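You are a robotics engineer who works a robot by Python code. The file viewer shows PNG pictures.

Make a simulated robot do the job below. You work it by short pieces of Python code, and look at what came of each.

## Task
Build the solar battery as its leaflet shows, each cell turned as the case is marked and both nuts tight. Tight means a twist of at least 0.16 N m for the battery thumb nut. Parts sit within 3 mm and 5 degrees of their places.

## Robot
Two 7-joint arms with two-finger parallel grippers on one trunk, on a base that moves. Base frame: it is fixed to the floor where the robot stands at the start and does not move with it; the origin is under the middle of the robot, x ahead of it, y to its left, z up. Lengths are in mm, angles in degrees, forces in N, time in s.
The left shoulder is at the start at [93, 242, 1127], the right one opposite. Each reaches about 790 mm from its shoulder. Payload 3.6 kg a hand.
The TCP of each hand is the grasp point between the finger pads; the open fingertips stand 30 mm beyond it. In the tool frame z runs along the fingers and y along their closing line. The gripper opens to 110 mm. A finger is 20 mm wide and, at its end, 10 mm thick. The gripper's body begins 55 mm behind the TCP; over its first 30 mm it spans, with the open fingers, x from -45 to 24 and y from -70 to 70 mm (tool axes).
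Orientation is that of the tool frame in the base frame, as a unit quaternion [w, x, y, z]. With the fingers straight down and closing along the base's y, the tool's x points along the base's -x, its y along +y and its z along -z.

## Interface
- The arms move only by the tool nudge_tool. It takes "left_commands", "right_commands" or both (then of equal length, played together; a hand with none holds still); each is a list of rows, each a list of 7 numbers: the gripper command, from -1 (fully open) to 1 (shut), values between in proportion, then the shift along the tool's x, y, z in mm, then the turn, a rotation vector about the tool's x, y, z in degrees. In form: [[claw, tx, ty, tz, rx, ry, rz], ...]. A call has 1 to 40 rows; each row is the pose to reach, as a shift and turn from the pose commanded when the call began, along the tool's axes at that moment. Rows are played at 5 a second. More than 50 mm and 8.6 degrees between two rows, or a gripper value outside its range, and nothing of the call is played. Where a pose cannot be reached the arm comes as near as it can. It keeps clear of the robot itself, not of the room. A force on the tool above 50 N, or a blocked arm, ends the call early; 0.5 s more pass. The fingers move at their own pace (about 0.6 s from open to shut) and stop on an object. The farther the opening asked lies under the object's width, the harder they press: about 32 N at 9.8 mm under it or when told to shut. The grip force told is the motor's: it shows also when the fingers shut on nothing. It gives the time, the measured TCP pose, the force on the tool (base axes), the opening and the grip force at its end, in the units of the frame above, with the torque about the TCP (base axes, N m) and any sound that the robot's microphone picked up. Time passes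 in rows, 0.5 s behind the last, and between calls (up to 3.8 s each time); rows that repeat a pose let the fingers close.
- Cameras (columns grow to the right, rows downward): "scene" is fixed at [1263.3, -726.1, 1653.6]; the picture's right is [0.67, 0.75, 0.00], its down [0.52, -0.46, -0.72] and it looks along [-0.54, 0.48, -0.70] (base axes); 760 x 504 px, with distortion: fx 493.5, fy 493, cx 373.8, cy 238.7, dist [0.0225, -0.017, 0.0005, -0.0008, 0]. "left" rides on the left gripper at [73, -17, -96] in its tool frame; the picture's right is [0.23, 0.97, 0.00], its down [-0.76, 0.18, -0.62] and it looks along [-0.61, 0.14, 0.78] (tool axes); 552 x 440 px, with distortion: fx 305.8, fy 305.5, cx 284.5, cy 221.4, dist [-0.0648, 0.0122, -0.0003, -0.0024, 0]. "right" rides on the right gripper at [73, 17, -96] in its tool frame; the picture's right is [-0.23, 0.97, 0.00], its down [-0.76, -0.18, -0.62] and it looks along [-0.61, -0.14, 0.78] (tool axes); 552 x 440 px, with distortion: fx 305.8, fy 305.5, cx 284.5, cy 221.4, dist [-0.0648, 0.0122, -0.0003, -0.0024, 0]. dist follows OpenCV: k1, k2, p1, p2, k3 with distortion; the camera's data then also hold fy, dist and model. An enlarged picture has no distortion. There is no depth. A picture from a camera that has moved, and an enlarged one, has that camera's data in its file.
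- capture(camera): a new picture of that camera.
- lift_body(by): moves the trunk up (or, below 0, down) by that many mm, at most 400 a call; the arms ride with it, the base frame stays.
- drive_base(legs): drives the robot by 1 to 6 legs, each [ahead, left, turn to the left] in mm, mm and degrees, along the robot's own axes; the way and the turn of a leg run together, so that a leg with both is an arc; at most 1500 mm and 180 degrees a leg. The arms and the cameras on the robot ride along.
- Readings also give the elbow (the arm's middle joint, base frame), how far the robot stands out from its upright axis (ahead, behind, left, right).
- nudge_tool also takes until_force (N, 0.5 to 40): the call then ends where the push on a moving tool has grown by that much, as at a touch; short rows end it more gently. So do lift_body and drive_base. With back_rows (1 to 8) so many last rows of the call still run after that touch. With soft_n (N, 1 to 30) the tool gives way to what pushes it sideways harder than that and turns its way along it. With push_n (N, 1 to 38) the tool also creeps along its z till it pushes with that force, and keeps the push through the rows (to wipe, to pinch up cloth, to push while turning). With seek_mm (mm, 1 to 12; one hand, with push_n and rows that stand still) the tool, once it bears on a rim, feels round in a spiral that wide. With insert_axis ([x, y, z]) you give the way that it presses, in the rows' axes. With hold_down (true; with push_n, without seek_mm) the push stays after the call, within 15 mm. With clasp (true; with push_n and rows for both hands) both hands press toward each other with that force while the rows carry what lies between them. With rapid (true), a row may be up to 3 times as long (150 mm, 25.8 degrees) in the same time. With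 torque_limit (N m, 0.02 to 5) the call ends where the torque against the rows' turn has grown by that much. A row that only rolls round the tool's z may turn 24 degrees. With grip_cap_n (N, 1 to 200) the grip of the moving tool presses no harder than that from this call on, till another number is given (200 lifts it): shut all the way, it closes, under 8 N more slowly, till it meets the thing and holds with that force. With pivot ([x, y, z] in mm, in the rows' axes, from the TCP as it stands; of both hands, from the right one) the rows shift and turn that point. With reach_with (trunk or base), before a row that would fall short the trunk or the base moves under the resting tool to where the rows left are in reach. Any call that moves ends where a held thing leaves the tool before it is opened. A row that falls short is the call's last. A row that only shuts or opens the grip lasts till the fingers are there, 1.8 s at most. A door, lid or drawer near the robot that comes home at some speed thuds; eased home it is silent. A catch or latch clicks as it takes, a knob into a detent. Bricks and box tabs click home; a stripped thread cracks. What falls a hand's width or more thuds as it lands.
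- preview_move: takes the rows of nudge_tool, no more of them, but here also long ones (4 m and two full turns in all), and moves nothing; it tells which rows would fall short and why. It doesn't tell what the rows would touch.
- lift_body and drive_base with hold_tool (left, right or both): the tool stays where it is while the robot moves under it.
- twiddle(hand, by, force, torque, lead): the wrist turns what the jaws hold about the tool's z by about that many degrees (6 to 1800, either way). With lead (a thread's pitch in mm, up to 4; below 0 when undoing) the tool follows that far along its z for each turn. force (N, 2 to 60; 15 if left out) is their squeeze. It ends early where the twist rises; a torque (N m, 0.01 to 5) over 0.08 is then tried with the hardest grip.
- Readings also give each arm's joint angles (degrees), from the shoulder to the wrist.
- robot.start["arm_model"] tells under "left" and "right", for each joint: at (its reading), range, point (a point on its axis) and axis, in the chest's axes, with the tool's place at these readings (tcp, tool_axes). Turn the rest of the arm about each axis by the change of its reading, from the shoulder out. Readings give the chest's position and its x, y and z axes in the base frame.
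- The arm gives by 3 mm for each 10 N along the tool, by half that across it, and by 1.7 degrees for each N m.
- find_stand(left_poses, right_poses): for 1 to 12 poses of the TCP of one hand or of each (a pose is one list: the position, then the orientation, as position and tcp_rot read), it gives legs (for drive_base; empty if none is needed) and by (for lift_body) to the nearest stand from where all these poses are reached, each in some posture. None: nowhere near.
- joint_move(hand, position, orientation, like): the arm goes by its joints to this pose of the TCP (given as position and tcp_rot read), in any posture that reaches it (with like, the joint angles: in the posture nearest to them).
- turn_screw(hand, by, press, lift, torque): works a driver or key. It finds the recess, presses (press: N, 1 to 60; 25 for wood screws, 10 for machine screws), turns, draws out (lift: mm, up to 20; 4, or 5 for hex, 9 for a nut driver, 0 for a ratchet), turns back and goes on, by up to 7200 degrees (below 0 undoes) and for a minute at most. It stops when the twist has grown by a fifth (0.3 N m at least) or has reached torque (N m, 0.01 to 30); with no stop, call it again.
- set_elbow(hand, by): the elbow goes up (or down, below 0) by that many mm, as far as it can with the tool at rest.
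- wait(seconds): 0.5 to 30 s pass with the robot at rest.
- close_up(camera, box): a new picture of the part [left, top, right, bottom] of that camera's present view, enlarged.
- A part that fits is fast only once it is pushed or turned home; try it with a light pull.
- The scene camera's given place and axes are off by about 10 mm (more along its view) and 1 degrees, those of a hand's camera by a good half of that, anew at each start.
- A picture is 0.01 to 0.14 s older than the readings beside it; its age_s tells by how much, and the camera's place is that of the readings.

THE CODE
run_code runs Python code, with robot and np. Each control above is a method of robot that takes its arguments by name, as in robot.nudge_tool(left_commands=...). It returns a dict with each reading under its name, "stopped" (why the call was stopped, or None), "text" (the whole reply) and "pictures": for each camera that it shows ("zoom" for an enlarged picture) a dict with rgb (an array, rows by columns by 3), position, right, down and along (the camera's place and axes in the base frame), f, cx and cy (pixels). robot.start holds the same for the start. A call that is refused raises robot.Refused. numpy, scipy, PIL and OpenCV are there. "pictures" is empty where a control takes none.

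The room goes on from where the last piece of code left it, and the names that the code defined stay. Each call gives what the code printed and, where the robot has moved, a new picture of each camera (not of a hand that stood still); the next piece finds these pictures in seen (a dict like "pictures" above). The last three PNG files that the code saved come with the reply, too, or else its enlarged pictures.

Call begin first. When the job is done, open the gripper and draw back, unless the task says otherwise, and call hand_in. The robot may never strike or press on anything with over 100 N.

Request:
begin()

```text
The code runs in /workdir/runs/start0.
time_s: 0.0
left_position: [515.8, 419.9, 1136.7]
left_tcp_rot: [0.0, -0.001, 1.0, 0.0]
left_wrist_force: [-0.8, 1.2, 0.0]
left_ft_torque: [0.01, -0.01, 0.03]
left_gripper_width: 110.0
left_finger_force: 0.0
left_joint angles: [117.1, -15.6, 74.7, 78.9, 20.3, 145.2, 54.5]
left_elbow: [388.6, 185.4, 1218.3]
right_position: [254.8, -558.9, 1157.6]
right_tcp_rot: [-0.001, 0.0, 1.0, -0.001]
right_wrist_force: [0.1, 0.3, 0.3]
right_ft_torque: [0.0, -0.04, 0.02]
right_gripper_width: 110.4
right_finger_force: 0.0
right_joint angles: [128.2, 6.1, 66.4, 103.1, 13.7, 127.5, 16.6]
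right_elbow: [365.4, -302.3, 1273.3]
trunk travel left (down, up): [-244.0, 520.0]
robot x, y, heading: [-0.4, -2.7, -0.0]
stands out: [575.0, 285.0, 490.0, 629.0]
chest position: [73.1, -0.7, 1130.1]
chest axes: [[0.9791, 0.0, -0.2033], [0.0, 1.0, 0.0001], [0.2033, -0.0001, 0.9791]]
at 0 s; pictures: scene, right, left
```

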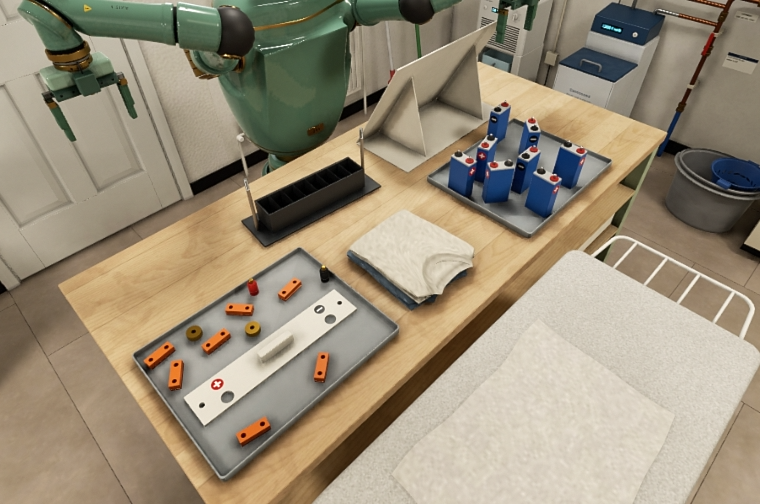

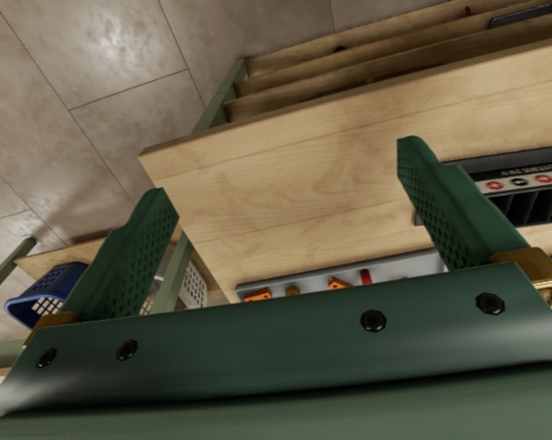

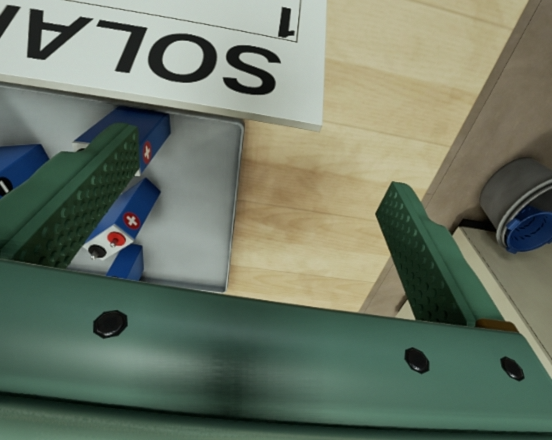

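```python
import json
s=robot.start
for k,v in s.items():
    if k not in('pictures','text'): print(k,v)
for c,p in s['pictures'].items():
    print(c,{k:v for k,v in p.items() if k!='rgb'})
r=robot.close_up(camera='scene',box=[130,240,410,490])
r=robot.close_up(camera='scene',box=[420,85,620,245])
r=robot.close_up(camera='scene',box=[225,120,395,255])
```

```text
stopped None
time_s 0.0
left_position [515.8, 419.9, 1136.7]
left_tcp_rot [0.0, -0.001, 1.0, 0.0]
left_wrist_force [-0.8, 1.2, 0.0]
left_ft_torque [0.01, -0.01, 0.03]
left_gripper_width 110.0
left_finger_force 0.0
left_joint angles [117.1, -15.6, 74.7, 78.9, 20.3, 145.2, 54.5]
left_elbow [388.6, 185.4, 1218.3]
right_position [254.8, -558.9, 1157.6]
right_tcp_rot [-0.001, 0.0, 1.0, -0.001]
right_wrist_force [0.1, 0.3, 0.3]
right_ft_torque [0.0, -0.04, 0.02]
right_gripper_width 110.4
right_finger_force 0.0
right_joint angles [128.2, 6.1, 66.4, 103.1, 13.7, 127.5, 16.6]
right_elbow [365.4, -302.3, 1273.3]
trunk travel left (down, up) [-244.0, 520.0]
robot x, y, heading [-0.4, -2.7, -0.0]
stands out [575.0, 285.0, 490.0, 629.0]
chest position [73.1, -0.7, 1130.1]
chest axes [[0.9791, 0.0, -0.2033], [0.0, 1.0, 0.0001], [0.2033, -0.0001, 0.9791]]
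arm_model {'left': {'at': [117.11, -15.56, 74.71, 78.9, 20.32, 145.24, 54.45], 'range': [[-66.0, 170.0], [-23.0, 147.0], [-147.0, 147.0], [2.0, 144.0], [-164.0, 164.0], [-164.0, 164.0], [-172.0, 172.0]], 'point': [[19.3, 173.8, 0.1], [19.3, 241.8, 0.1], [99.5, 216.7, 41.3], [289.9, 185.2, 147.6], [339.0, 251.6, 197.9], [392.5, 420.0, 282.2], [403.7, 420.1, 228.4]], 'axis': [[0.0, -1.0, 0.0001], [-0.4563, 0.0001, 0.8898], [-0.8572, 0.2683, -0.4396], [-0.5031, -0.254, 0.8261], [-0.2729, -0.8602, -0.4307], [-0.7916, -0.5036, 0.3461], [-0.2036, -0.0002, 0.9791]], 'slides': [False, False, False, False, False, False, False], 'tcp': [431.1, 420.1, 96.2], 'tool_axes': [[-0.9791, 0.0, -0.2036], [-0.0001, 1.0, 0.0002], [0.2036, 0.0002, -0.9791]]}, 'right': {'at': [128.17, 6.05, 66.45, 103.09, 13.69, 127.46, 16.61], 'range': [[-66.0, 170.0], [-23.0, 147.0], [-147.0, 147.0], [2.0, 144.0], [-164.0, 164.0], [-164.0, 164.0], [-172.0, 172.0]], 'point': [[19.3, -173.6, 0.2], [19.3, -241.6, 0.2], [92.4, -251.5, 57.7], [253.7, -301.1, 199.5], [228.4, -389.7, 228.6], [132.1, -558.9, 249.8], [143.3, -559.0, 196.0]], 'axis': [[0.0, -1.0, 0.0001], [0.6185, -0.0001, -0.7858], [0.7814, -0.1054, 0.615], [0.5338, -0.3974, -0.7464], [-0.4917, -0.864, 0.1083], [0.3442, -0.8299, -0.4392], [0.2033, -0.0002, -0.9791]], 'slides': [False, False, False, False, False, False, False], 'tcp': [170.7, -559.0, 63.8], 'tool_axes': [[-0.9791, -0.0001, -0.2033], [-0.0001, 1.0, -0.0002], [0.2033, -0.0002, -0.9791]]}}
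scene {'position': array([1263.3, -726.1, 1653.6]), 'right': array([0.665 , 0.7468, 0.    ]), 'down': array([ 0.5198, -0.4629, -0.718 ]), 'along': array([-0.5362,  0.4775, -0.6961]), 'f': 493.5, 'cx': 373.8, 'cy': 238.7, 'fy': 493.0, 'dist': array([ 0.0225, -0.017 ,  0.0005, -0.0008,  0.    ]), 'model': 'radial', 'age_s': 0.09}
right {'position': array([ 181.9, -541.8, 1253.6]), 'right': array([ 2.265e-01,  9.740e-01, -3.000e-04]), 'down': array([ 0.7618, -0.177 ,  0.6232]), 'along': array([ 0.6069, -0.1414, -0.7821]), 'f': 305.8, 'cx': 284.5, 'cy': 221.4, 'fy': 305.5, 'dist': array([-0.0648,  0.0122, -0.0003, -0.0024,  0.    ]), 'model': 'radial', 'age_s': 0.069}
left {'position': array([ 442.4,  403. , 1233.2]), 'right': array([-2.278e-01,  9.737e-01,  1.000e-04]), 'down': array([0.7619, 0.1782, 0.6228]), 'along': array([ 0.6064,  0.142 , -0.7825]), 'f': 305.8, 'cx': 284.5, 'cy': 221.4, 'fy': 305.5, 'dist': array([-0.0648,  0.0122, -0.0003, -0.0024,  0.    ]), 'model': 'radial', 'age_s': 0.094}
at 0 s; pictures: 002_zoom.png, 003_zoom.png, 004_zoom.png
```

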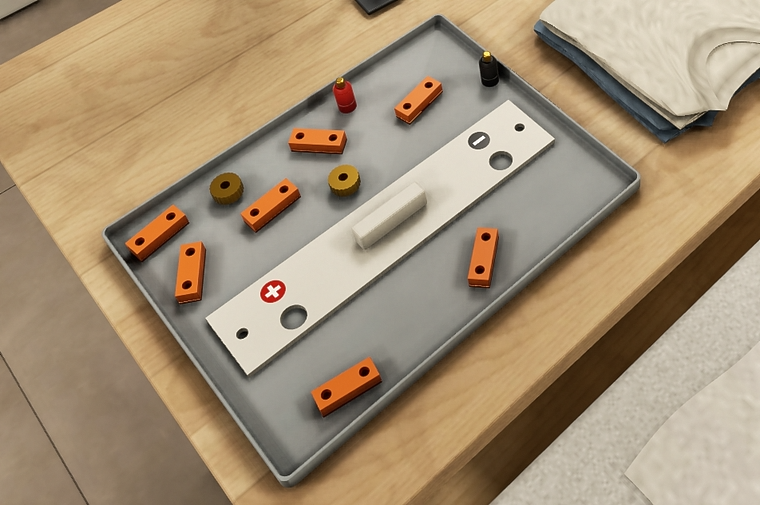

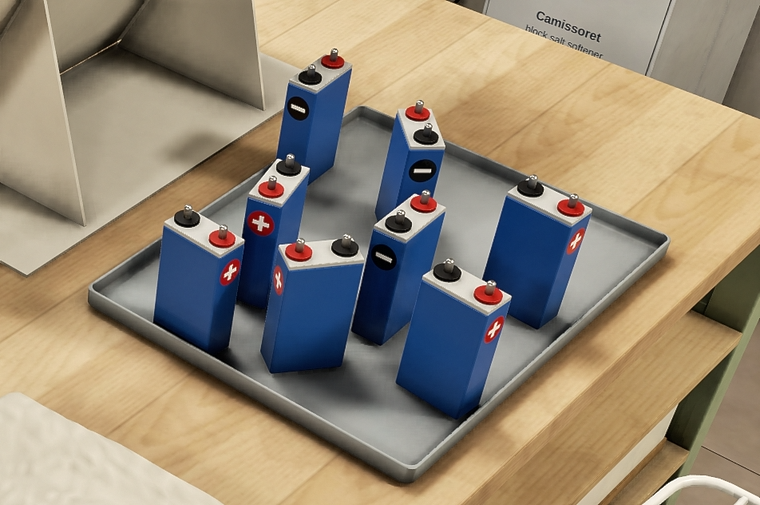

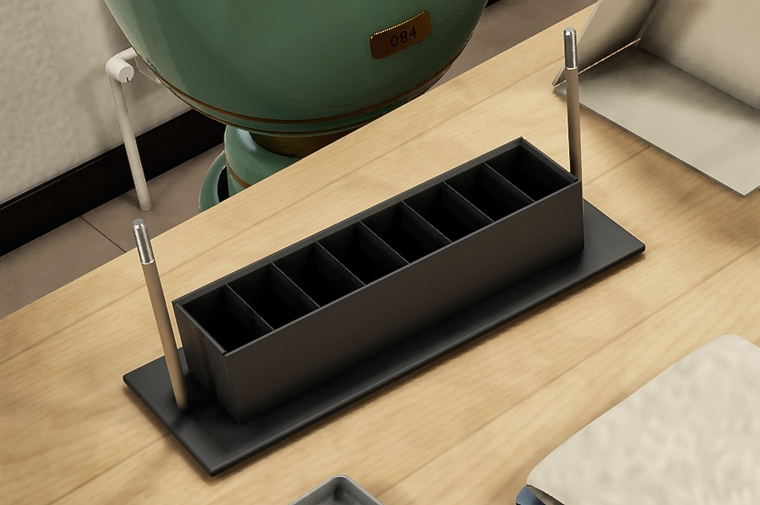

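```python
import cv2
from scipy.spatial.transform import Rotation as Rot
from PIL import Image
np.set_printoptions(precision=2,suppress=True,linewidth=160)
def KD(p):
    K=np.array([[p['f'],0,p['cx']],[0,p.get('fy',p['f']),p['cy']],[0,0,1.]])
    d=np.array(p['dist'],float) if p.get('dist') is not None else np.zeros(5)
    return K,d
def camR(p): return np.array([p['right'],p['down'],p['along']],float).T
def ray(p,uv):
    K,d=KD(p)
    n=cv2.undistortPoints(np.array([[uv]],float),K,d)[0,0]
    v=camR(p)@np.array([n[0],n[1],1.]); return np.array(p['position'],float),v/np.linalg.norm(v)
def onz(p,uv,z):
    o,v=ray(p,uv); return o+v*(z-o[2])/v[2]
def proj(p,X):
    K,d=KD(p); X=np.atleast_2d(X).astype(float)
    c=(X-np.array(p['position']))@camR(p)
    return cv2.projectPoints(c,np.zeros(3),np.zeros(3),K,d)[0][:,0]
def tri(obs):
    A=np.zeros((3,3));b=np.zeros(3);rs=[]
    for p,uv in obs:
        o,v=ray(p,uv);M=np.eye(3)-np.outer(v,v);A+=M;b+=M@o;rs.append((o,M))
    X=np.linalg.solve(A,b)
    return X,[round(float(np.linalg.norm(M@(X-o))),2) for o,M in rs]
P0=robot.start['pictures']
print(tri([(P0['scene'],(59,286)),(P0['right'],(139,153))]))
print(tri([(P0['scene'],(133,354)),(P0['right'],(236,285))]))
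print(tri([(P0['scene'],(241,222)),(P0['right'],(415,222))]))
print(r['pictures']['zoom'].keys(), {k:v for k,v in r['pictures']['zoom'].items() if k!='rgb'})
```

```text
(array([ 319.93, -773.43,  864.62]), [7.98, 7.98])
(array([ 599.64, -725.35,  880.77]), [6.74, 6.74])
(array([ 477.1 , -418.45,  930.12]), [6.89, 6.89])
dict_keys(['position', 'right', 'down', 'along', 'f', 'cx', 'cy', 'age_s', 'rgb']) {'position': array([1263.3, -726.1, 1653.6]), 'right': array([0.67, 0.75, 0.  ]), 'down': array([ 0.52, -0.46, -0.72]), 'along': array([-0.54,  0.48, -0.7 ]), 'f': 1844.0, 'cx': 617.6, 'cy': 443.5, 'age_s': 0.09}
at 0 s; pictures: none, as the robot has not moved
```

```python
S=P0['scene']
for n,uv in dict(t1=(59,286),t2=(666,131),t3=(485,63),c1=(241,222),c2=(265,247),c3=(381,185),tr1=(133,354),tr2=(301,248),tr3=(399,328),tr4=(224,479),ct1=(428,179),ct2=(529,237),ct3=(612,161),l1=(408,171),l2=(362,143),l3=(492,120)).items():
    print(n,onz(S,uv,865))
print(tri([(S,(495,23)),(P0['left'],(322,129))]))
for z in (1050,1080,1100,1130):
    print(z,onz(S,(495,23),z),onz(S,(396,70),z))
```

```text
t1 [ 326.84 -766.43  865.  ]
t2 [887.45 761.4  865.  ]
t3 [241.05 722.83 865.  ]
c1 [ 403.62 -382.58  865.  ]
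c2 [ 512.9  -386.06  865.  ]
c3 [519.1  -38.43 865.  ]
tr1 [ 589.02 -718.84  865.  ]
tr2 [ 569.39 -327.47  865.  ]
tr3 [ 873.61 -313.81  865.  ]
tr4 [ 896.89 -704.67  865.  ]
ct1 [582.23  70.77 865.  ]
ct2 [889.06  85.33 865.  ]
ct3 [860.44 503.61 865.  ]
l1 [522.26  56.28 865.  ]
l2 [338.58  52.13 865.  ]
l3 [506.91 429.96 865.  ]
(array([ 470.27,  418.98, 1147.15]), [3.42, 3.42])
1050 [ 317.8   632.59 1050.  ] [ 347.81  169.82 1050.  ]
1080 [ 364.8   565.06 1080.  ] [ 393.31  125.29 1080.  ]
1100 [ 396.12  520.04 1100.  ] [ 423.65   95.6  1100.  ]
1130 [ 443.12  452.52 1130.  ] [ 469.15   51.07 1130.  ]
at 0 s; pictures: none, as the robot has not moved
```

```python
ST=dict(robot.start)
GR={'left':-1.0,'right':-1.0}
def upd(r):
    for k,v in r.items():
        if k!='pictures': ST[k]=v
    return r
def q2R(q): return Rot.from_quat([q[1],q[2],q[3],q[0]]).as_matrix()
def R2q(R):
    q=Rot.from_matrix(R).as_quat(); return [float(q[3]),float(q[0]),float(q[1]),float(q[2])]
def pose(h): return np.array(ST[h+'_position'],float),q2R(ST[h+'_tcp_rot'])
RD=np.diag([-1.,1,-1])
def Rz(a): return Rot.from_euler('z',a,degrees=True).as_matrix()
def Ry(a): return Rot.from_euler('y',a,degrees=True).as_matrix()
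def Rx(a): return Rot.from_euler('x',a,degrees=True).as_matrix()
def down(yaw=0,tilt=0): return Rz(yaw)@Ry(-tilt)@RD   # tilt>0: fingers point forward
def w2g(w): return float(np.clip(1-2*w/110.,-1,1))
def mkrows(h,wps,g=None,step=35,astep=7,hold=0):
    p0,R0=pose(h); g=GR[h] if g is None else g
    rows=[];pa,Ra=p0,R0
    for pb,Rb in wps:
        pb=pa if pb is None else np.array(pb,float); Rb=Ra if Rb is None else Rb
        rv=Rot.from_matrix(Ra.T@Rb).as_rotvec()
        n=max(1,int(np.ceil(max(np.linalg.norm(pb-pa)/step,np.degrees(np.linalg.norm(rv))/astep))))
        for i in range(1,n+1):
            t=i/n; p=pa+(pb-pa)*t; R=Ra@Rot.from_rotvec(rv*t).as_matrix()
            rows.append([g]+list(map(float,R0.T@(p-p0)))+list(map(float,Rot.from_matrix(R0.T@R).as_rotvec(degrees=True))))
        pa,Ra=pb,Rb
    rows+= [rows[-1]]*hold
    return rows
def ypr(R):
    return Rot.from_matrix(R@RD.T).as_euler('ZYX',degrees=True)
def show(h,r=None):
    p,R=pose(h)
    print(h,'p',p,'ypr',ypr(R),'F',ST[h+'_wrist_force'],'T',ST[h+'_ft_torque'],'w',ST[h+'_gripper_width'],'gf',ST[h+'_finger_force'],'stop',ST.get('stopped'))
PIC={}
def nudge(h,rows,quiet=False,**kw):
    r=upd(robot.nudge_tool(**{h+'_commands':rows},**kw)); GR[h]=rows[-1][0]
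    PIC.update(r.get('pictures',{}))
    if not quiet: show(h)
    return r
def go(h,p=None,R=None,g=None,step=35,astep=7,hold=0,via=(),quiet=False,**kw):
    return nudge(h,mkrows(h,list(via)+[(p,R)],g,step,astep,hold),quiet,**kw)
def prev(h,p=None,R=None,via=()):
    r=robot.preview_move(**{h+'_commands':mkrows(h,list(via)+[(p,R)],None,45,8)}); print(r['text']); return r
def cap(c):
    r=robot.capture(camera=c); PIC[c]=r['pictures'][c]; return PIC[c]
def zoom(c,box):
    return robot.close_up(camera=c,box=[int(b) for b in box])['pictures']['zoom']
def save(img,name,rot=False,sc=1):
    if isinstance(img,dict): img=img['rgb']
    img=np.array(img,np.uint8)
    if rot: img=img[::-1,::-1]
    if sc!=1: img=cv2.resize(img,None,fx=sc,fy=sc,interpolation=cv2.INTER_CUBIC)
    Image.fromarray(img).save(name)
z=zoom('scene',[440,0,580,100])
prev('left',[300,330,1260],down(0,15),via=[([515.8,419.9,1260],None)])
```

```text
left hand would fall short: row 6, 7, 8, 9 (row 6: joint 2, 6 at its end (1 is at the shoulder); short by 9.0 mm and 1.0 degrees; another posture of the arm reaches the last pose; with reach_with the robot looks for a place from which the rows are in reach)
at 0 s; pictures: scene, 005_zoom.png
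```

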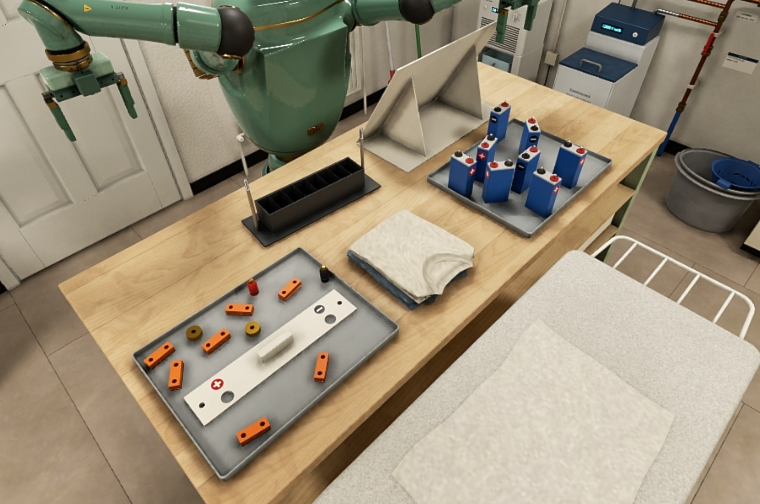

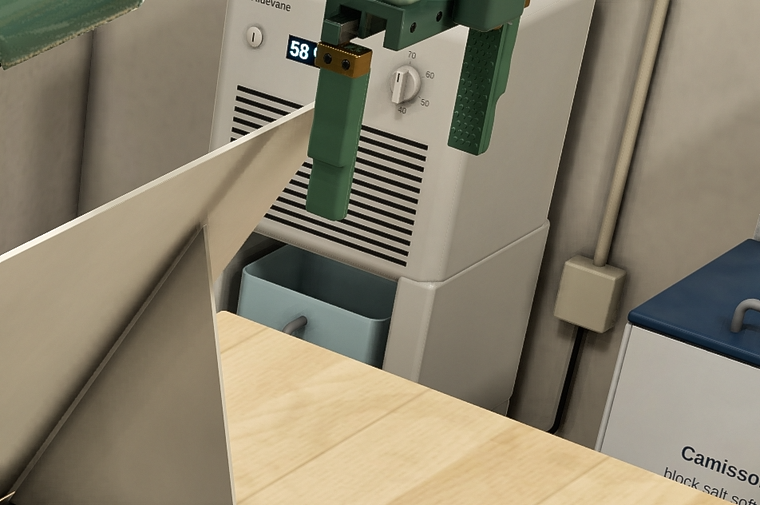

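```python
r=upd(robot.lift_body(by=200)); print(r['text'])
```

```text
time_s: 3.1
left_position: [516.6, 419.3, 1335.1]
left_tcp_rot: [-0.001, -0.001, 1.0, 0.001]
left_wrist_force: [-0.4, -0.7, -0.1]
left_ft_torque: [-0.02, 0.01, 0.01]
left_gripper_width: 110.0
left_finger_force: 0.0
left_joint angles: [103.7, -7.8, 66.7, 61.0, 22.7, 159.0, 55.5]
left_elbow: [344.4, 225.9, 1401.4]
right_position: [255.6, -559.1, 1357.6]
right_tcp_rot: [-0.003, 0.0, 1.0, 0.0]
right_wrist_force: [1.2, -0.2, 0.5]
right_ft_torque: [-0.01, 0.01, -0.02]
right_gripper_width: 110.4
right_finger_force: 0.1
right_joint angles: [113.6, 5.1, 66.1, 96.7, 13.2, 137.8, 17.6]
right_elbow: [322.9, -298.1, 1448.9]
trunk travel left (down, up): [-444.0, 320.0]
robot x, y, heading: [-0.4, -2.7, -0.0]
stands out: [576.0, 285.0, 490.0, 629.0]
chest position: [18.9, -0.3, 1329.2]
chest axes: [[0.9987, 0.0, -0.0511], [0.0, 1.0, 0.0001], [0.0511, -0.0001, 0.9987]]
at 3 s; pictures: scene, right, left
```

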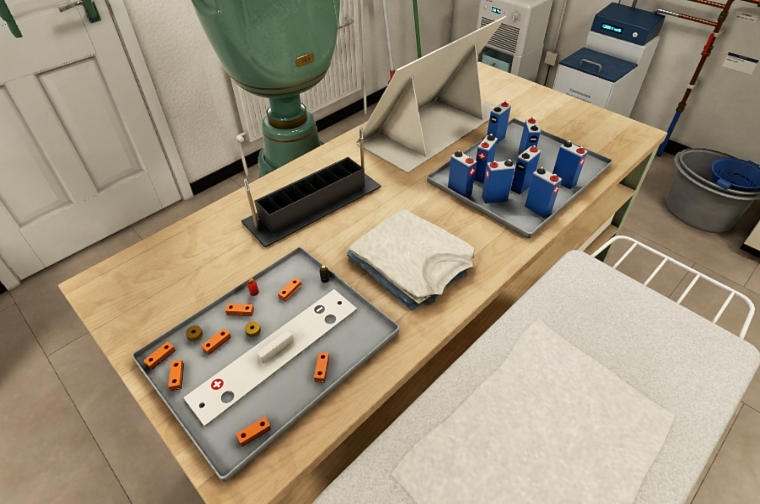

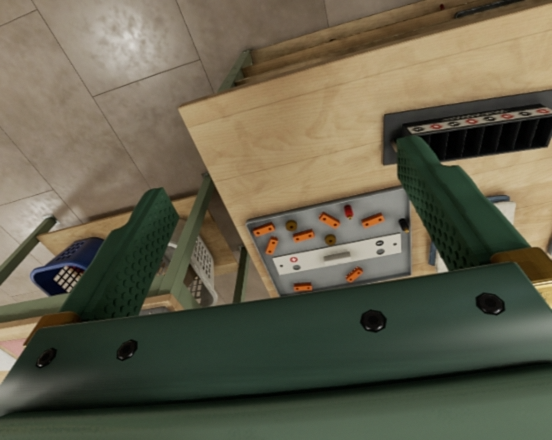

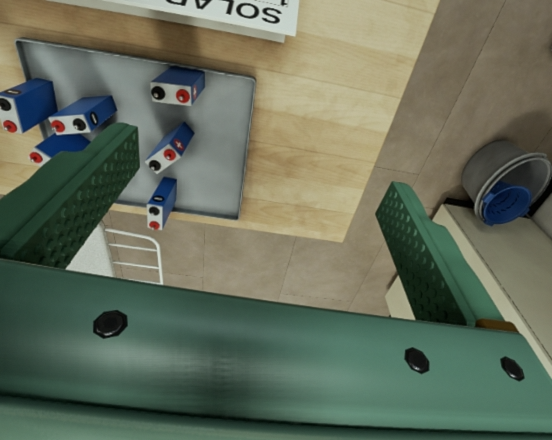

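```python
P1=dict(seen)
print(tri([(P0['left'],(322,129)),(P1['left'],(284,43))]), tri([(P1['scene'],(505,17)),(P1['left'],(284,43))]))
print(tri([(P0['right'],(139,153)),(P1['right'],(178,108)),(S,(59,286))]))
print(tri([(P1['left'],(343,241)),(S,(666,131))]))
for p,R in [([280,330,1250],down(0,15)),([280,330,1250],down(0,0)),([260,400,1250],down(-20,15)),([280,330,1250],down(0,30))]:
    prev('left',p,R)
```

```text
(array([ 477.52,  416.82, 1146.17]), [6.34, 6.34]) (array([ 485.91,  416.36, 1165.9 ]), [8.52, 8.52])
(array([ 319.32, -776.74,  865.29]), [4.68, 6.67, 11.31])
(array([900.88, 660.95, 901.47]), [17.86, 17.86])
left hand would fall short: row 6 (row 6: joint 1, 2, 4 at its end (1 is at the shoulder); short by 12.0 mm and 1.0 degrees; the last pose is in reach with the trunk moved by -50.0 mm; with reach_with the robot looks for a place from which the rows are in reach)
every row is in reach
every row is in reach
left hand would fall short: row 6 (row 6: joint 1, 2, 4 at its end (1 is at the shoulder); short by 39.0 mm and 4.0 degrees; the last pose is in reach with the trunk moved by -100.0 mm; with reach_with the robot looks for a place from which the rows are in reach)
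at 3 s; pictures: scene
```

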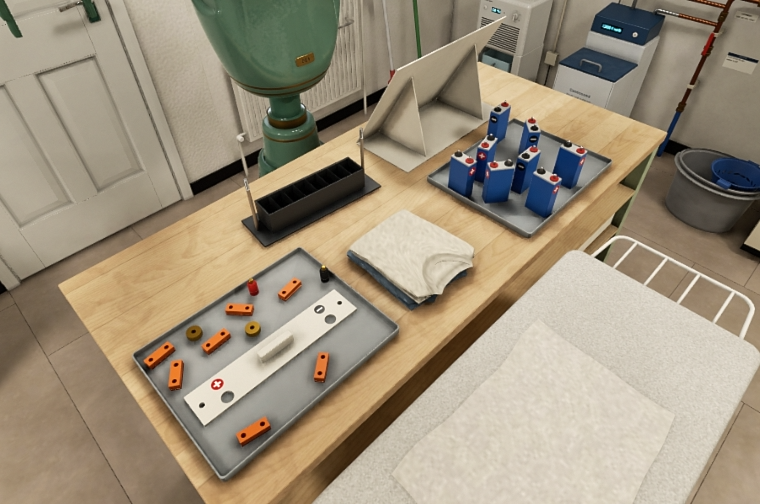

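```python
r=go('left',[260,400,1250],down(-30,15),via=[([380,410,1320],None)])
save(PIC['left'],'a.png',True,2)
print(ST['left_joint angles'],ST['left_elbow'])
```

```text
left p [ 259.2  400.3 1250.7] ypr [-30.06 -15.01  -0.02] F [0.4, 0.6, 0.2] T [-0.02, 0.02, 0.01] w 110.0 gf 0.1 stop None
Traceback (most recent call last):
  File "code7", line 3, in <module>
    save(PIC['left'],'a.png',True,2)
         ~~~^^^^^^^^
KeyError: 'left'
at 5 s; pictures: scene, left
```

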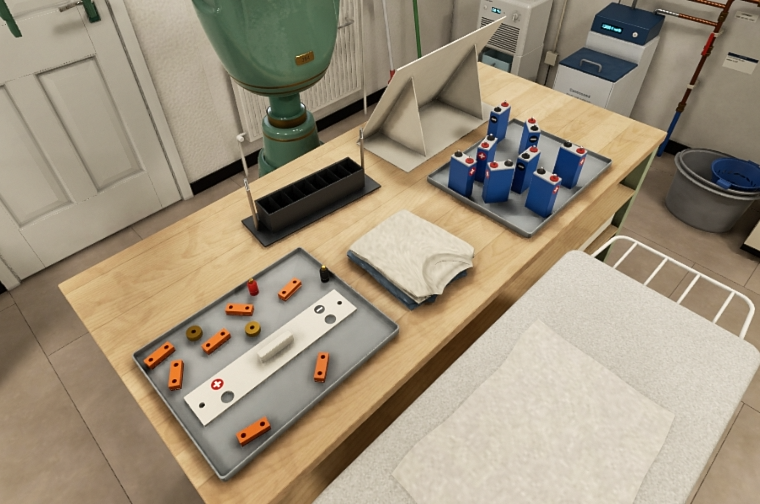

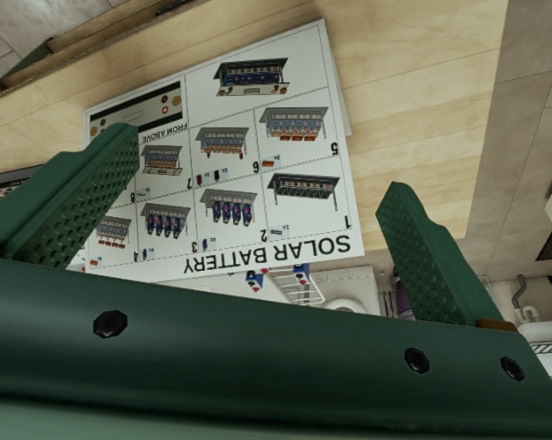

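```python
r=go('left',[270,370,1180],down(-45,18))
p=cap('left'); save(p,'a.png',True,2)
print(ST['left_joint angles'],ST['left_elbow'])
```

```text
left p [ 271.3  370.  1180.7] ypr [-45.29 -18.07   0.05] F [0.0, 0.3, 0.1] T [0.01, 0.0, 0.0] w 110.0 gf 0.0 stop None
[96.9, -23.8, 85.7, 140.9, 36.3, 138.2, -34.2] [334.0, 144.3, 1353.7]
at 7 s; pictures: scene, left, a.png
```

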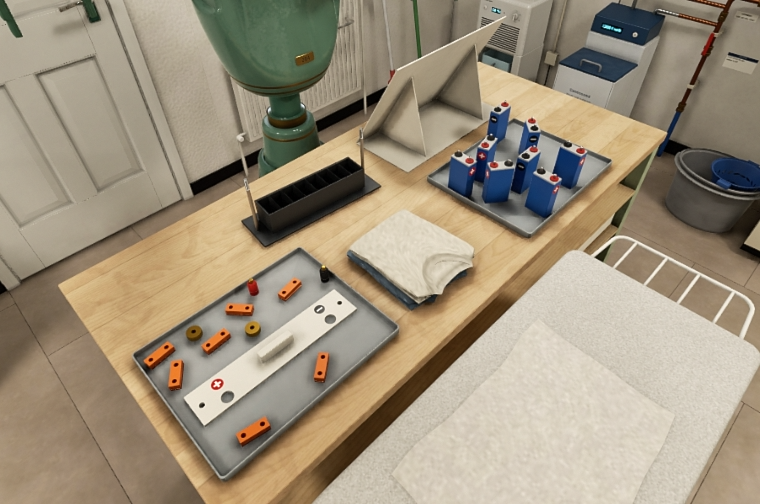

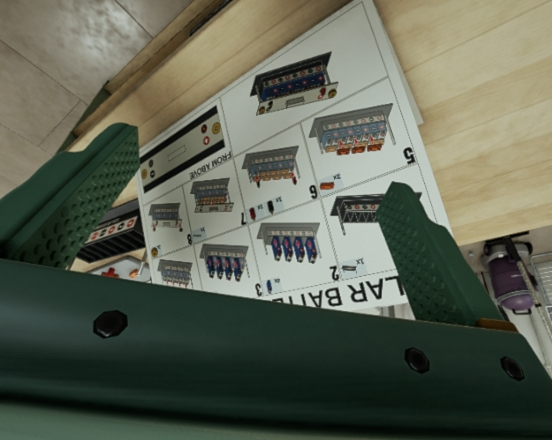

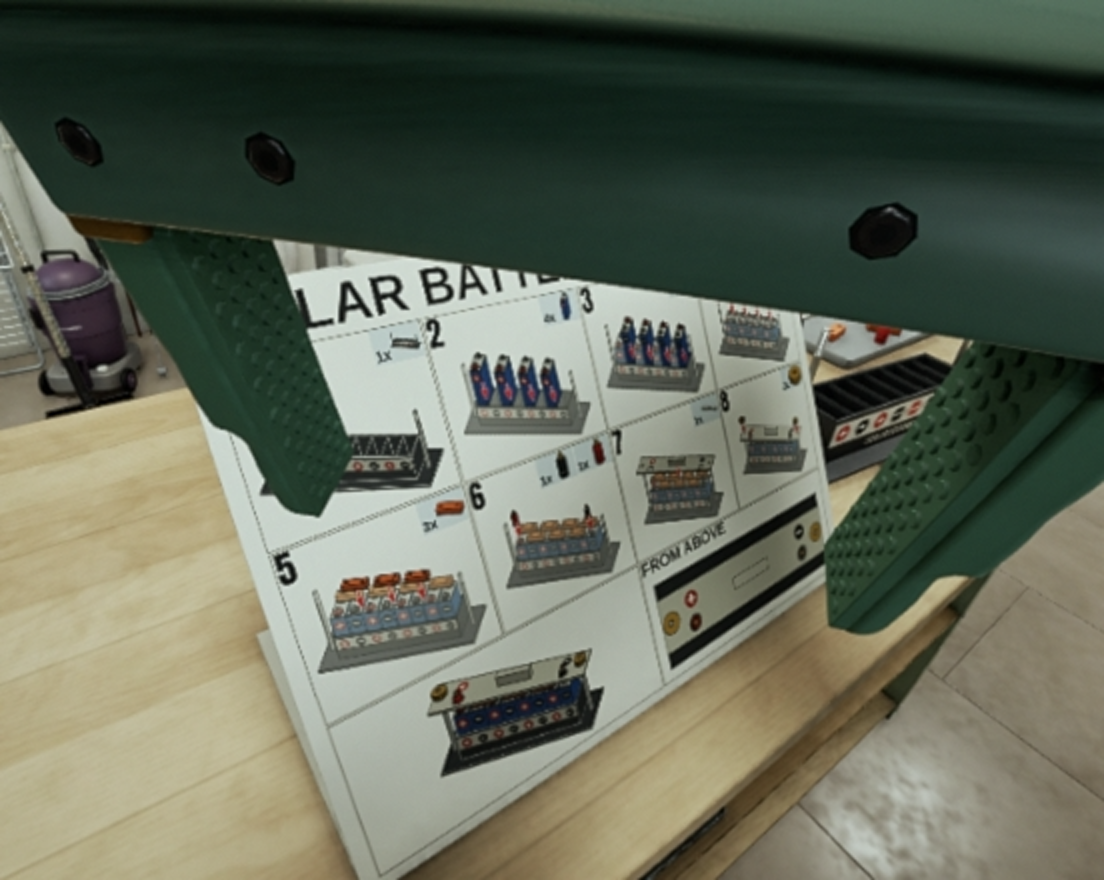

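```python
def zs(c,cx,cy,w,name,rot=True,ar=440/552):
    W,H=(760,504) if c=='scene' else (552,440)
    h=w*H/W
    l=min(max(0,cx-w/2),W-w); t=min(max(0,cy-h/2),H-h)
    z=zoom(c,[l,t,l+w,t+h])
    if name: save(z,name,rot and c!='scene')
    return z
z1=zs('left',352,140,120,'a.png');z2=zs('left',290,85,120,'b.png');z3=zs('left',270,178,100,'c.png')
print(z1['rgb'].shape)
```

```text
(443, 552, 3)
at 7 s; pictures: a.png, b.png, c.png
```

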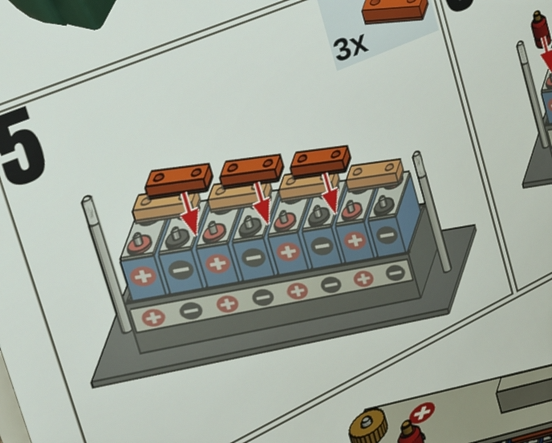

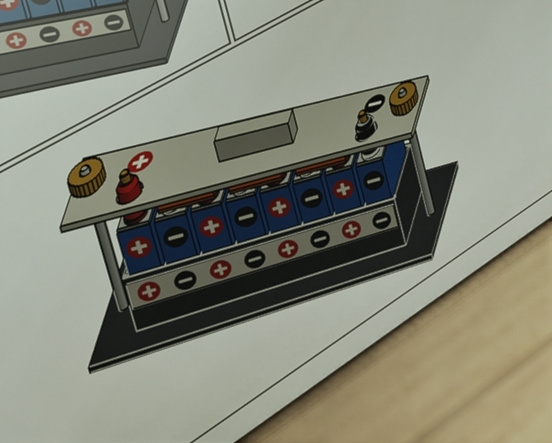

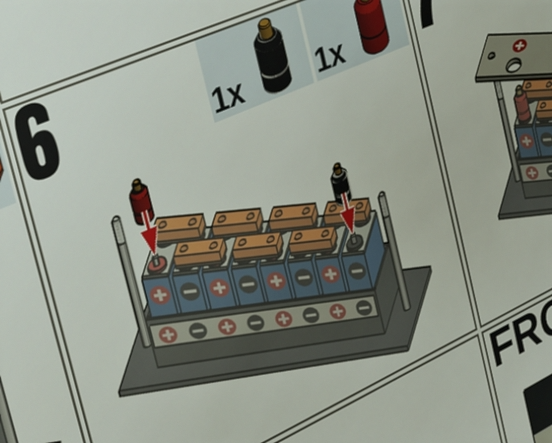

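```python
z1=zs('left',290,245,110,'a.png');z2=zs('left',205,260,110,'b.png');z3=zs('left',190,185,130,'c.png')
```

```text
at 7 s; pictures: a.png, b.png, c.png
```

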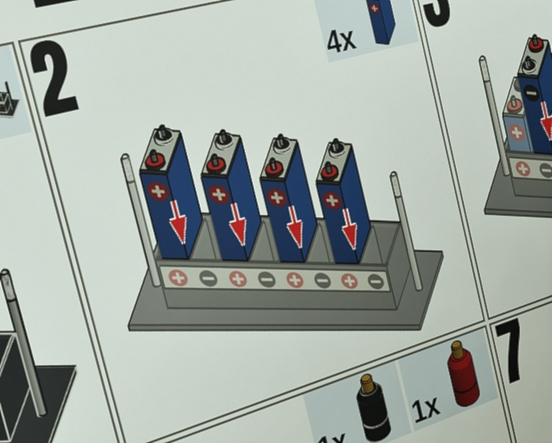

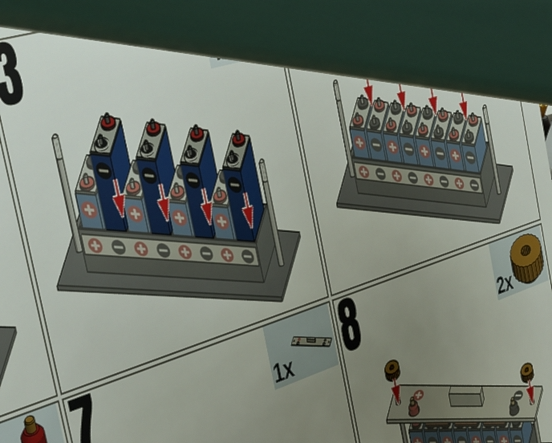

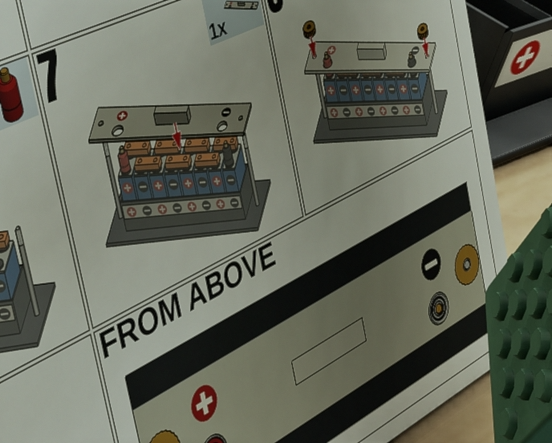

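```python
r=go('left',[290,330,1250],down(-45,18))
p=cap('left')
print(ST['left_joint angles'],ST['left_elbow'])
z1=zs('left',215,230,110,'a.png');z2=zs('left',140,170,150,'b.png');z3=zs('left',390,140,130,'c.png')
```

```text
left p [ 272.7  365.6 1193. ] ypr [-45.01 -18.11  -0.1 ] F [-1.2, 0.0, 0.2] T [0.02, 0.0, -0.01] w 110.0 gf 0.1 stop None
[88.7, -23.5, 76.0, 140.6, 15.0, 163.5, -54.2] [333.7, 144.9, 1314.0]
at 7 s; pictures: scene, left, a.png, b.png, c.png
```

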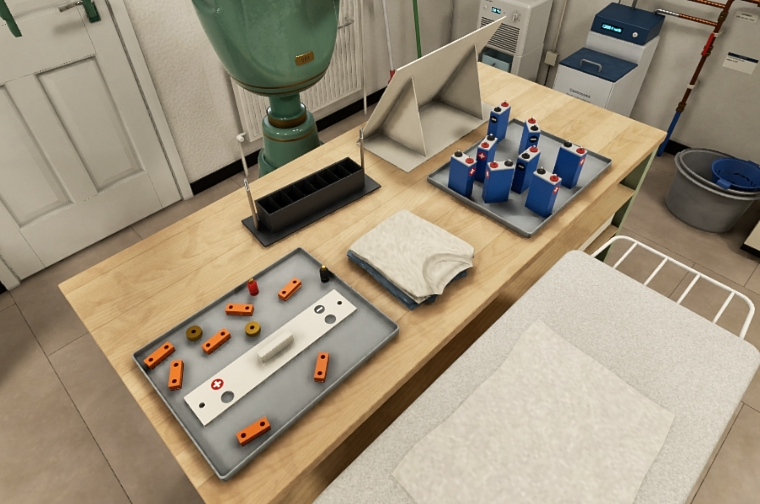

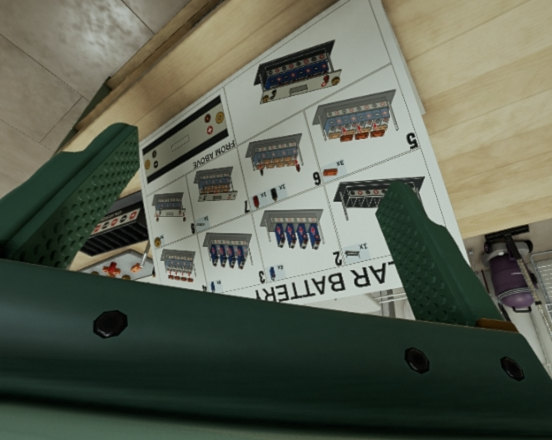

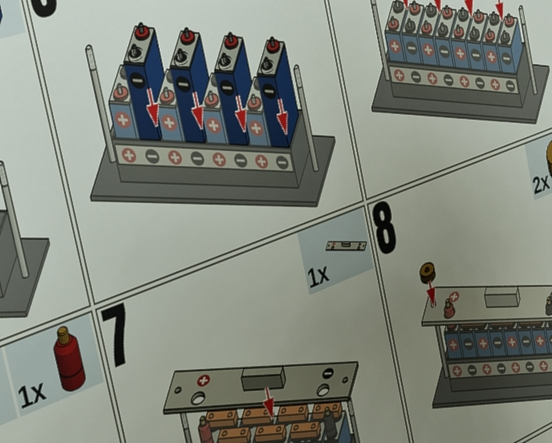

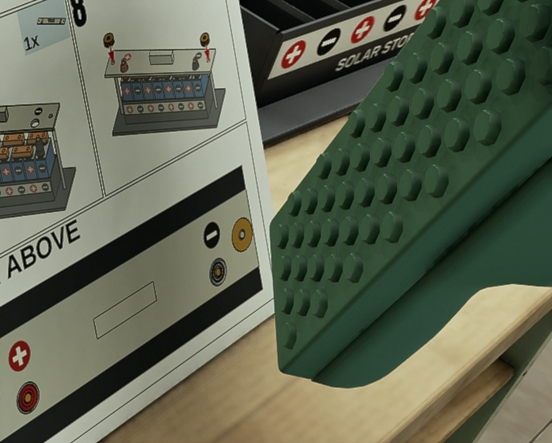

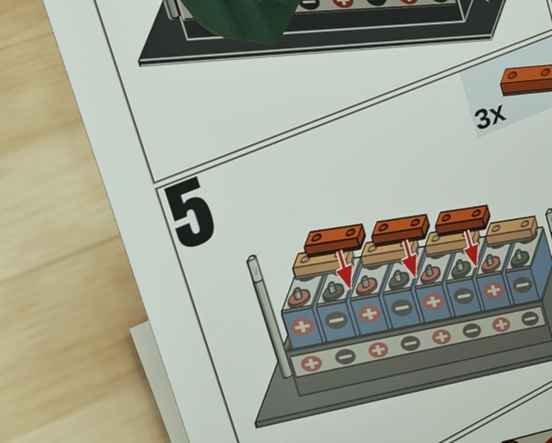

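```python
print(r['text'])
z1=zs('left',178,262,70,'a.png')
AM=robot.start['arm_model']
def chest():
    return np.array(ST['chest position'],float),np.array(ST['chest axes'],float).T
def fkc(h,q):
    m=AM[h];R=np.eye(3);t=np.zeros(3);pts=[]
    for i in range(7):
        a=np.array(m['axis'][i]);a=a/np.linalg.norm(a);p=np.array(m['point'][i])
        pts.append(R@p+t)
        Ri=Rot.from_rotvec(a*np.radians(q[i]-m['at'][i])).as_matrix()
        t=R@(p-Ri@p)+t;R=R@Ri
    return R@np.array(m['tcp'])+t,R@np.array(m['tool_axes']).T,np.array(pts)
def fk(h,q,ch=None):
    c,C=ch or chest();p,R,pts=fkc(h,q)
    return C@p+c,C@R,pts@C.T+c
for h in('left','right'):
    p,R,pts=fk(h,ST[h+'_joint angles']);print(p,pose(h)[0],ypr(R));print(pts)
    print(fkc(h,[0]*7))
```

```text
time_s: 7.3
left_position: [272.7, 365.6, 1193.0]
left_tcp_rot: [0.145, 0.378, 0.912, -0.061]
left_wrist_force: [-1.2, 0.0, 0.2]
left_ft_torque: [0.02, 0.0, -0.01]
left_gripper_width: 110.0
left_finger_force: 0.1
left_joint angles: [88.7, -23.5, 76.0, 140.6, 15.0, 163.5, -54.2]
left_elbow: [333.7, 144.9, 1314.0]
left hand out of reach, approached as far as the arm can: row 1 (row 1: joint 2, 6 at its end (1 is at the shoulder); short by 13.0 mm and 0.0 degrees)
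right_position: [253.9, -558.9, 1358.3]
right_tcp_rot: [-0.002, 0.0, 1.0, 0.0]
right_wrist_force: [-0.7, 0.5, 0.4]
right_ft_torque: [0.01, 0.0, 0.02]
right_gripper_width: 110.4
right_finger_force: 0.1
right_joint angles: [113.1, 5.0, 66.2, 97.0, 13.7, 137.7, 17.5]
right_elbow: [322.2, -296.3, 1447.6]
left joints allow a turn about the tool's z of: [120.0, -220.0]
trunk travel left (down, up): [-444.0, 320.0]
robot x, y, heading: [-0.4, -2.7, -0.0]
stands out: [399.0, 285.0, 462.0, 629.0]
chest position: [17.9, 0.1, 1332.6]
chest axes: [[0.9988, 0.0, -0.0491], [0.0, 1.0, -0.0001], [0.0491, 0.0001, 0.9988]]
[ 272.1   365.57 1194.27] [ 272.7  365.6 1193. ] [-45.07 -18.16  -0.05]
[[  37.18  173.9  1331.73]
 [  37.18  241.9  1331.73]
 [ 122.8   204.58 1325.7 ]
 [ 334.32  143.42 1317.73]
 [ 318.79  236.58 1338.47]
 [ 230.56  407.52 1374.82]
 [ 242.55  395.41 1322.58]]
(array([  19.73,  241.76, -789.81]), array([[-1., -0.,  0.],
       [ 0.,  1., -0.],
       [-0., -0., -1.]]), array([[  19.3 ,  173.8 ,    0.1 ],
       [  19.31,  241.8 ,    0.09],
       [  19.43,  241.79,  -93.5 ],
       [  48.74,  241.73, -311.87],
       [  19.62,  241.73, -404.08],
       [  19.73,  241.77, -599.85],
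       [  19.71,  241.82, -654.8 ]]))
[ 253.94 -558.77 1359.47] [ 253.9 -558.9 1358.3] [ 0.08  0.12 -0.06]
[[  37.19 -173.5  1331.87]
 [  37.18 -241.5  1331.88]
 [ 124.57 -249.69 1364.21]
 [ 322.4  -295.3  1450.04]
 [ 318.46 -383.42 1489.5 ]
 [ 254.35 -558.49 1549.43]
 [ 254.27 -558.64 1494.48]]
(array([  19.78, -241.83, -789.75]), array([[-1.,  0.,  0.],
       [ 0.,  1., -0.],
       [-0., -0., -1.]]), array([[  19.3 , -173.6 ,    0.2 ],
       [  19.29, -241.6 ,    0.21],
       [  19.32, -241.66,  -93.32],
       [  48.61, -241.68, -311.79],
       [  19.57, -241.68, -403.95],
       [  19.72, -241.73, -599.78],
       [  19.75, -241.83, -654.74]]))
at 7 s; pictures: a.png
```

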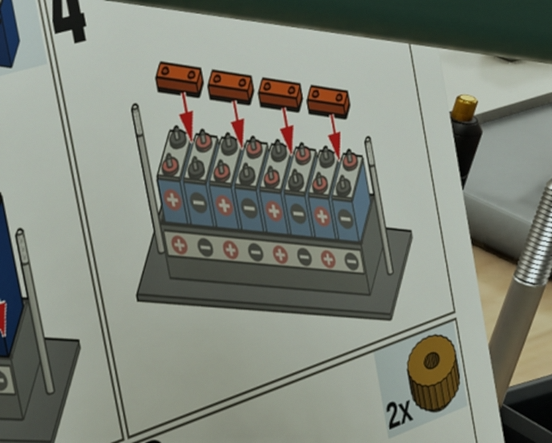

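```python
from scipy.optimize import least_squares
def axes_at(h,q):
    m=AM[h];R=np.eye(3);out=[]
    for i in range(7):
        a=np.array(m['axis'][i]);a=a/np.linalg.norm(a);out.append(R@a)
        R=R@Rot.from_rotvec(a*np.radians(q[i]-m['at'][i])).as_matrix()
    return np.array(out)
print(axes_at('left',[0]*7));print(axes_at('right',[0]*7))
def rod(a,th):
    K=np.array([[0,-a[2],a[1]],[a[2],0,-a[0]],[-a[1],a[0],0]]);return np.eye(3)+np.sin(th)*K+(1-np.cos(th))*K@K
MD={h:dict(ax=np.array(AM[h]['axis'])/np.linalg.norm(AM[h]['axis'],axis=1)[:,None],pt=np.array(AM[h]['point']),at=np.array(AM[h]['at']),rg=np.array(AM[h]['range']),tcp=np.array(AM[h]['tcp']),TA=np.array(AM[h]['tool_axes']).T) for h in('left','right')}
def fkJ(h,q):
    m=MD[h];R=np.eye(3);t=np.zeros(3);P=[];A=[]
    for i in range(7):
        a=m['ax'][i];p=m['pt'][i];P.append(R@p+t);A.append(R@a)
        Ri=rod(a,np.radians(q[i]-m['at'][i]));t=R@(p-Ri@p)+t;R=R@Ri
    P=np.array(P);A=np.array(A);x=R@m['tcp']+t
    return x,R@m['TA'],P,np.vstack([np.cross(A,x-P).T,A.T*200])
def ik(h,p,R,q0,ch=None,it=80,mg=3):
    c,C=ch or chest();pc=C.T@(np.array(p,float)-c);Rc=C.T@R;q=np.array(q0,float);rg=MD[h]['rg']
    mid=rg.mean(1);sp=(rg[:,1]-rg[:,0])/2
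    for k in range(it):
        x,Rx_,P,J=fkJ(h,q);e=np.r_[pc-x,200*Rot.from_matrix(Rc@Rx_.T).as_rotvec()]
        Jp=J.T@np.linalg.inv(J@J.T+25*np.eye(6))
        dq=np.degrees(Jp@e)
        if k<it-15: dq+=(np.eye(7)-np.linalg.pinv(J)@J)@(-((q-mid)/sp)**5*8)
        dq*=min(1,15/(abs(dq).max()+1e-9));q=np.clip(q+dq,rg[:,0]+mg,rg[:,1]-mg)
    return q,float(np.linalg.norm(e)),P@C.T+c
print(chest())
for h,pp in [('left',[650,150,980]),('left',[800,400,980]),('left',[830,150,980]),('left',[460,-100,980]),('left',[460,-330,980]),('right',[460,-100,980]),('right',[460,-330,980]),('right',[650,-650,900]),('right',[820,-650,900]),('right',[650,150,980])]:
    q,e,P=ik(h,pp,down(),robot.start[h+'_joint angles']);print(h,pp,q.round(),round(e,1),P[3])
```

```text
[[ 0.   -1.    0.  ]
 [ 1.    0.    0.  ]
 [-0.    0.    1.  ]
 [-0.   -1.    0.  ]
 [-0.    0.    1.  ]
 [-0.   -0.87  0.5 ]
 [-0.    0.    1.  ]]
[[ 0.   -1.    0.  ]
 [-1.   -0.   -0.  ]
 [ 0.   -0.   -1.  ]
 [ 0.   -1.    0.  ]
 [ 0.   -0.   -1.  ]
 [ 0.   -0.87 -0.5 ]
 [ 0.   -0.   -1.  ]]
(array([  17.9,    0.1, 1332.6]), array([[ 1.  ,  0.  ,  0.05],
       [ 0.  ,  1.  ,  0.  ],
       [-0.05, -0.  ,  1.  ]]))
left [650, 150, 980] [ 77. -10.  36.   5. 119.  90. 160.] 40.9 [ 330.05  180.67 1238.63]
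left [800, 400, 980] [ 80.   9.  60.   5. 118.  81. 140.] 180.5 [ 338.88  284.7  1258.68]
left [830, 150, 980] [ 78. -15.  49.  21. 123.  91. 151.] 208.8 [ 346.94  211.7  1295.27]
left [460, -100, 980] [ 44. -20. -29.  53. 137. 127. 169.] 85.0 [ 246.91  121.74 1132.32]
left [460, -330, 980] [ 51. -20.  32.  16. -82. 147.  41.] 786.0 [ 293.59  162.1  1170.24]
right [460, -100, 980] [ 28. -16.  -8.  87. 103. 153. 124.] 0.0 [ 191.02 -149.2  1074.95]
right [460, -330, 980] [ 39. -18.  39.  91.  90. 139.  87.] 0.0 [ 233.63 -163.48 1100.53]
right [650, -650, 900] [ 66.  23.  71.  20. 118.  82. 110.] 159.2 [ 275.3  -420.78 1235.14]
right [820, -650, 900] [ 73.  24.  72.   8. 121.  71. 122.] 285.9 [ 309.52 -358.99 1230.71]
right [650, 150, 980] [ 68. -20.  15.  21. 129.  98. 163.] 201.8 [ 329.25 -146.37 1269.84]
at 7 s; pictures: none, as the robot has not moved
```

```python
zc=zoom('scene',[420,85,620,245])
cells={'A':((333,57),(311,71)),'B':((418,105),(427,130)),'C':((272,183),(289,162)),'D':((424,200),(398,217)),'E':((222,232),(187,212)),'F':((298,245),(345,242)),'G':((488,287),(447,267)),'H':((571,201),(530,182))}
print(tri([(zc,(333,57)),(P1['left'],(183,97))]),tri([(zc,(311,71)),(P1['left'],(157,93))]),tri([(zc,(418,105)),(P1['left'],(170,155))]))
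for k,(a,b) in cells.items():
    A=onz(zc,a,975);B=onz(zc,b,975);d=A-B
    print(k,(A+B)/2,round(np.linalg.norm(d),1),round(np.degrees(np.arctan2(d[1],d[0]))))
for pp in ([830,150,980],[800,400,980],[700,150,980]):
    r=robot.find_stand(left_poses=[pp+R2q(down(-90))]);print(pp,{k:v for k,v in r.items() if k in('legs','by','text')})
r=robot.find_stand(right_poses=[[830,-650,900]+R2q(down(0))]);print(r)
```

```text
(array([ 604.15,  304.19, 1007.15]), [12.01, 12.01]) (array([ 606.47,  270.33, 1008.41]), [12.91, 12.91]) (array([ 698.15,  287.97, 1007.84]), [13.34, 13.34])
A [580.9  348.75 975.  ] 33.8 94
B [690.99 340.06 975.  ] 39.3 136
C [665.42 187.31 975.  ] 35.2 -73
D [763.74 222.53 975.  ] 34.0 91
E [670.25  90.53 975.  ] 35.0 0
F [746.75 134.39 975.  ] 35.9 -126
G [843.02 180.11 975.  ] 33.8 3
H [821.83 322.72 975.  ] 35.8 1
[830, 150, 980] {'text': 'legs: [[75.0, 0.0, 0.0], [0.0, 0.0, -30.0]]\nby: -200.0', 'legs': [[75.0, 0.0, 0.0], [0.0, 0.0, -30.0]], 'by': -200.0}
[800, 400, 980] {'text': 'legs: [[75.0, 225.0, 0.0], [0.0, 0.0, -30.0]]\nby: -200.0', 'legs': [[75.0, 225.0, 0.0], [0.0, 0.0, -30.0]], 'by': -200.0}
[700, 150, 980] {'text': 'legs: [[75.0, 0.0, 0.0], [0.0, 0.0, -15.0]]\nby: -200.0', 'legs': [[75.0, 0.0, 0.0], [0.0, 0.0, -15.0]], 'by': -200.0}
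{'stopped': None, 'text': 'legs: [[75.0, -600.0, 0.0], [0.0, 0.0, 60.0]]\nby: -300.0', 'legs': [[75.0, -600.0, 0.0], [0.0, 0.0, 60.0]], 'by': -300.0, 'pictures': {}}
at 7 s; pictures: scene, 033_zoom.png
```

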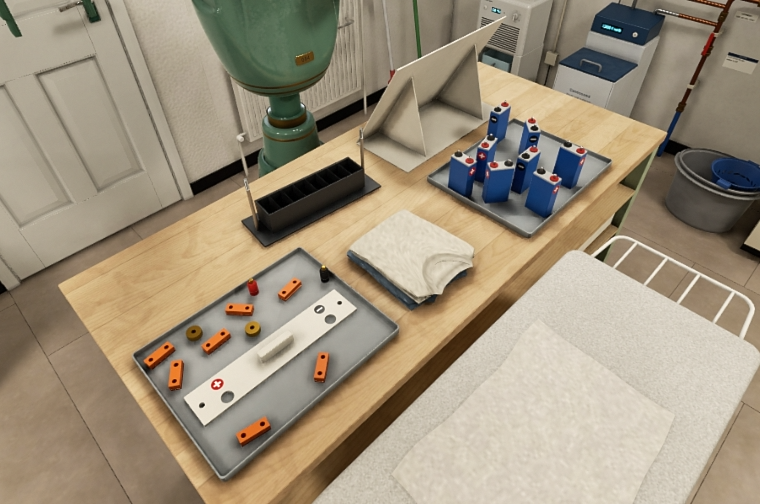

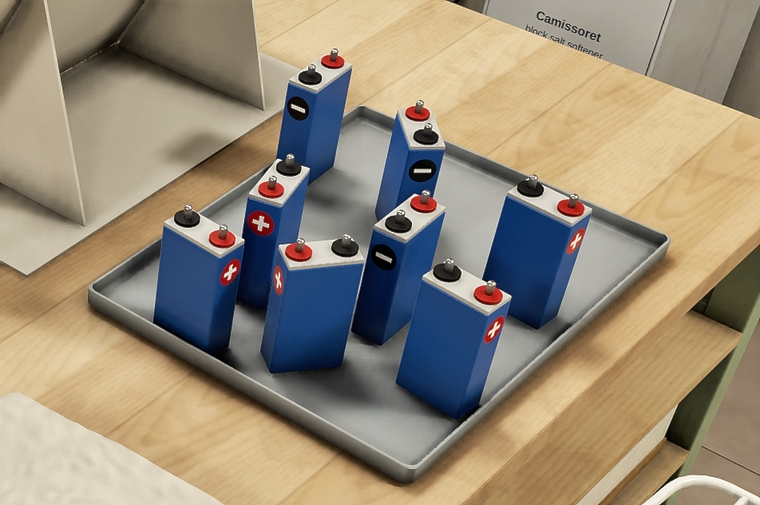

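```python
for n,uv in dict(door0=(10,287),door1=(185,200),wall=(255,178),wall2=(385,98),pipe=(246,178)).items(): print(n,onz(S,uv,0))
prev('right',[300,-450,1300],down(110,-10))
prev('right',[300,-450,1300],down(90,0))
```

```text
door0 [-835.21 -969.99    0.  ]
door1 [-882.46 -133.96    0.  ]
wall [-803.9   239.67    0.  ]
wall2 [-988.57 1381.65    0.  ]
pipe [-836.64  202.76    0.  ]
every row is in reach
every row is in reach
at 7 s; pictures: scene
```

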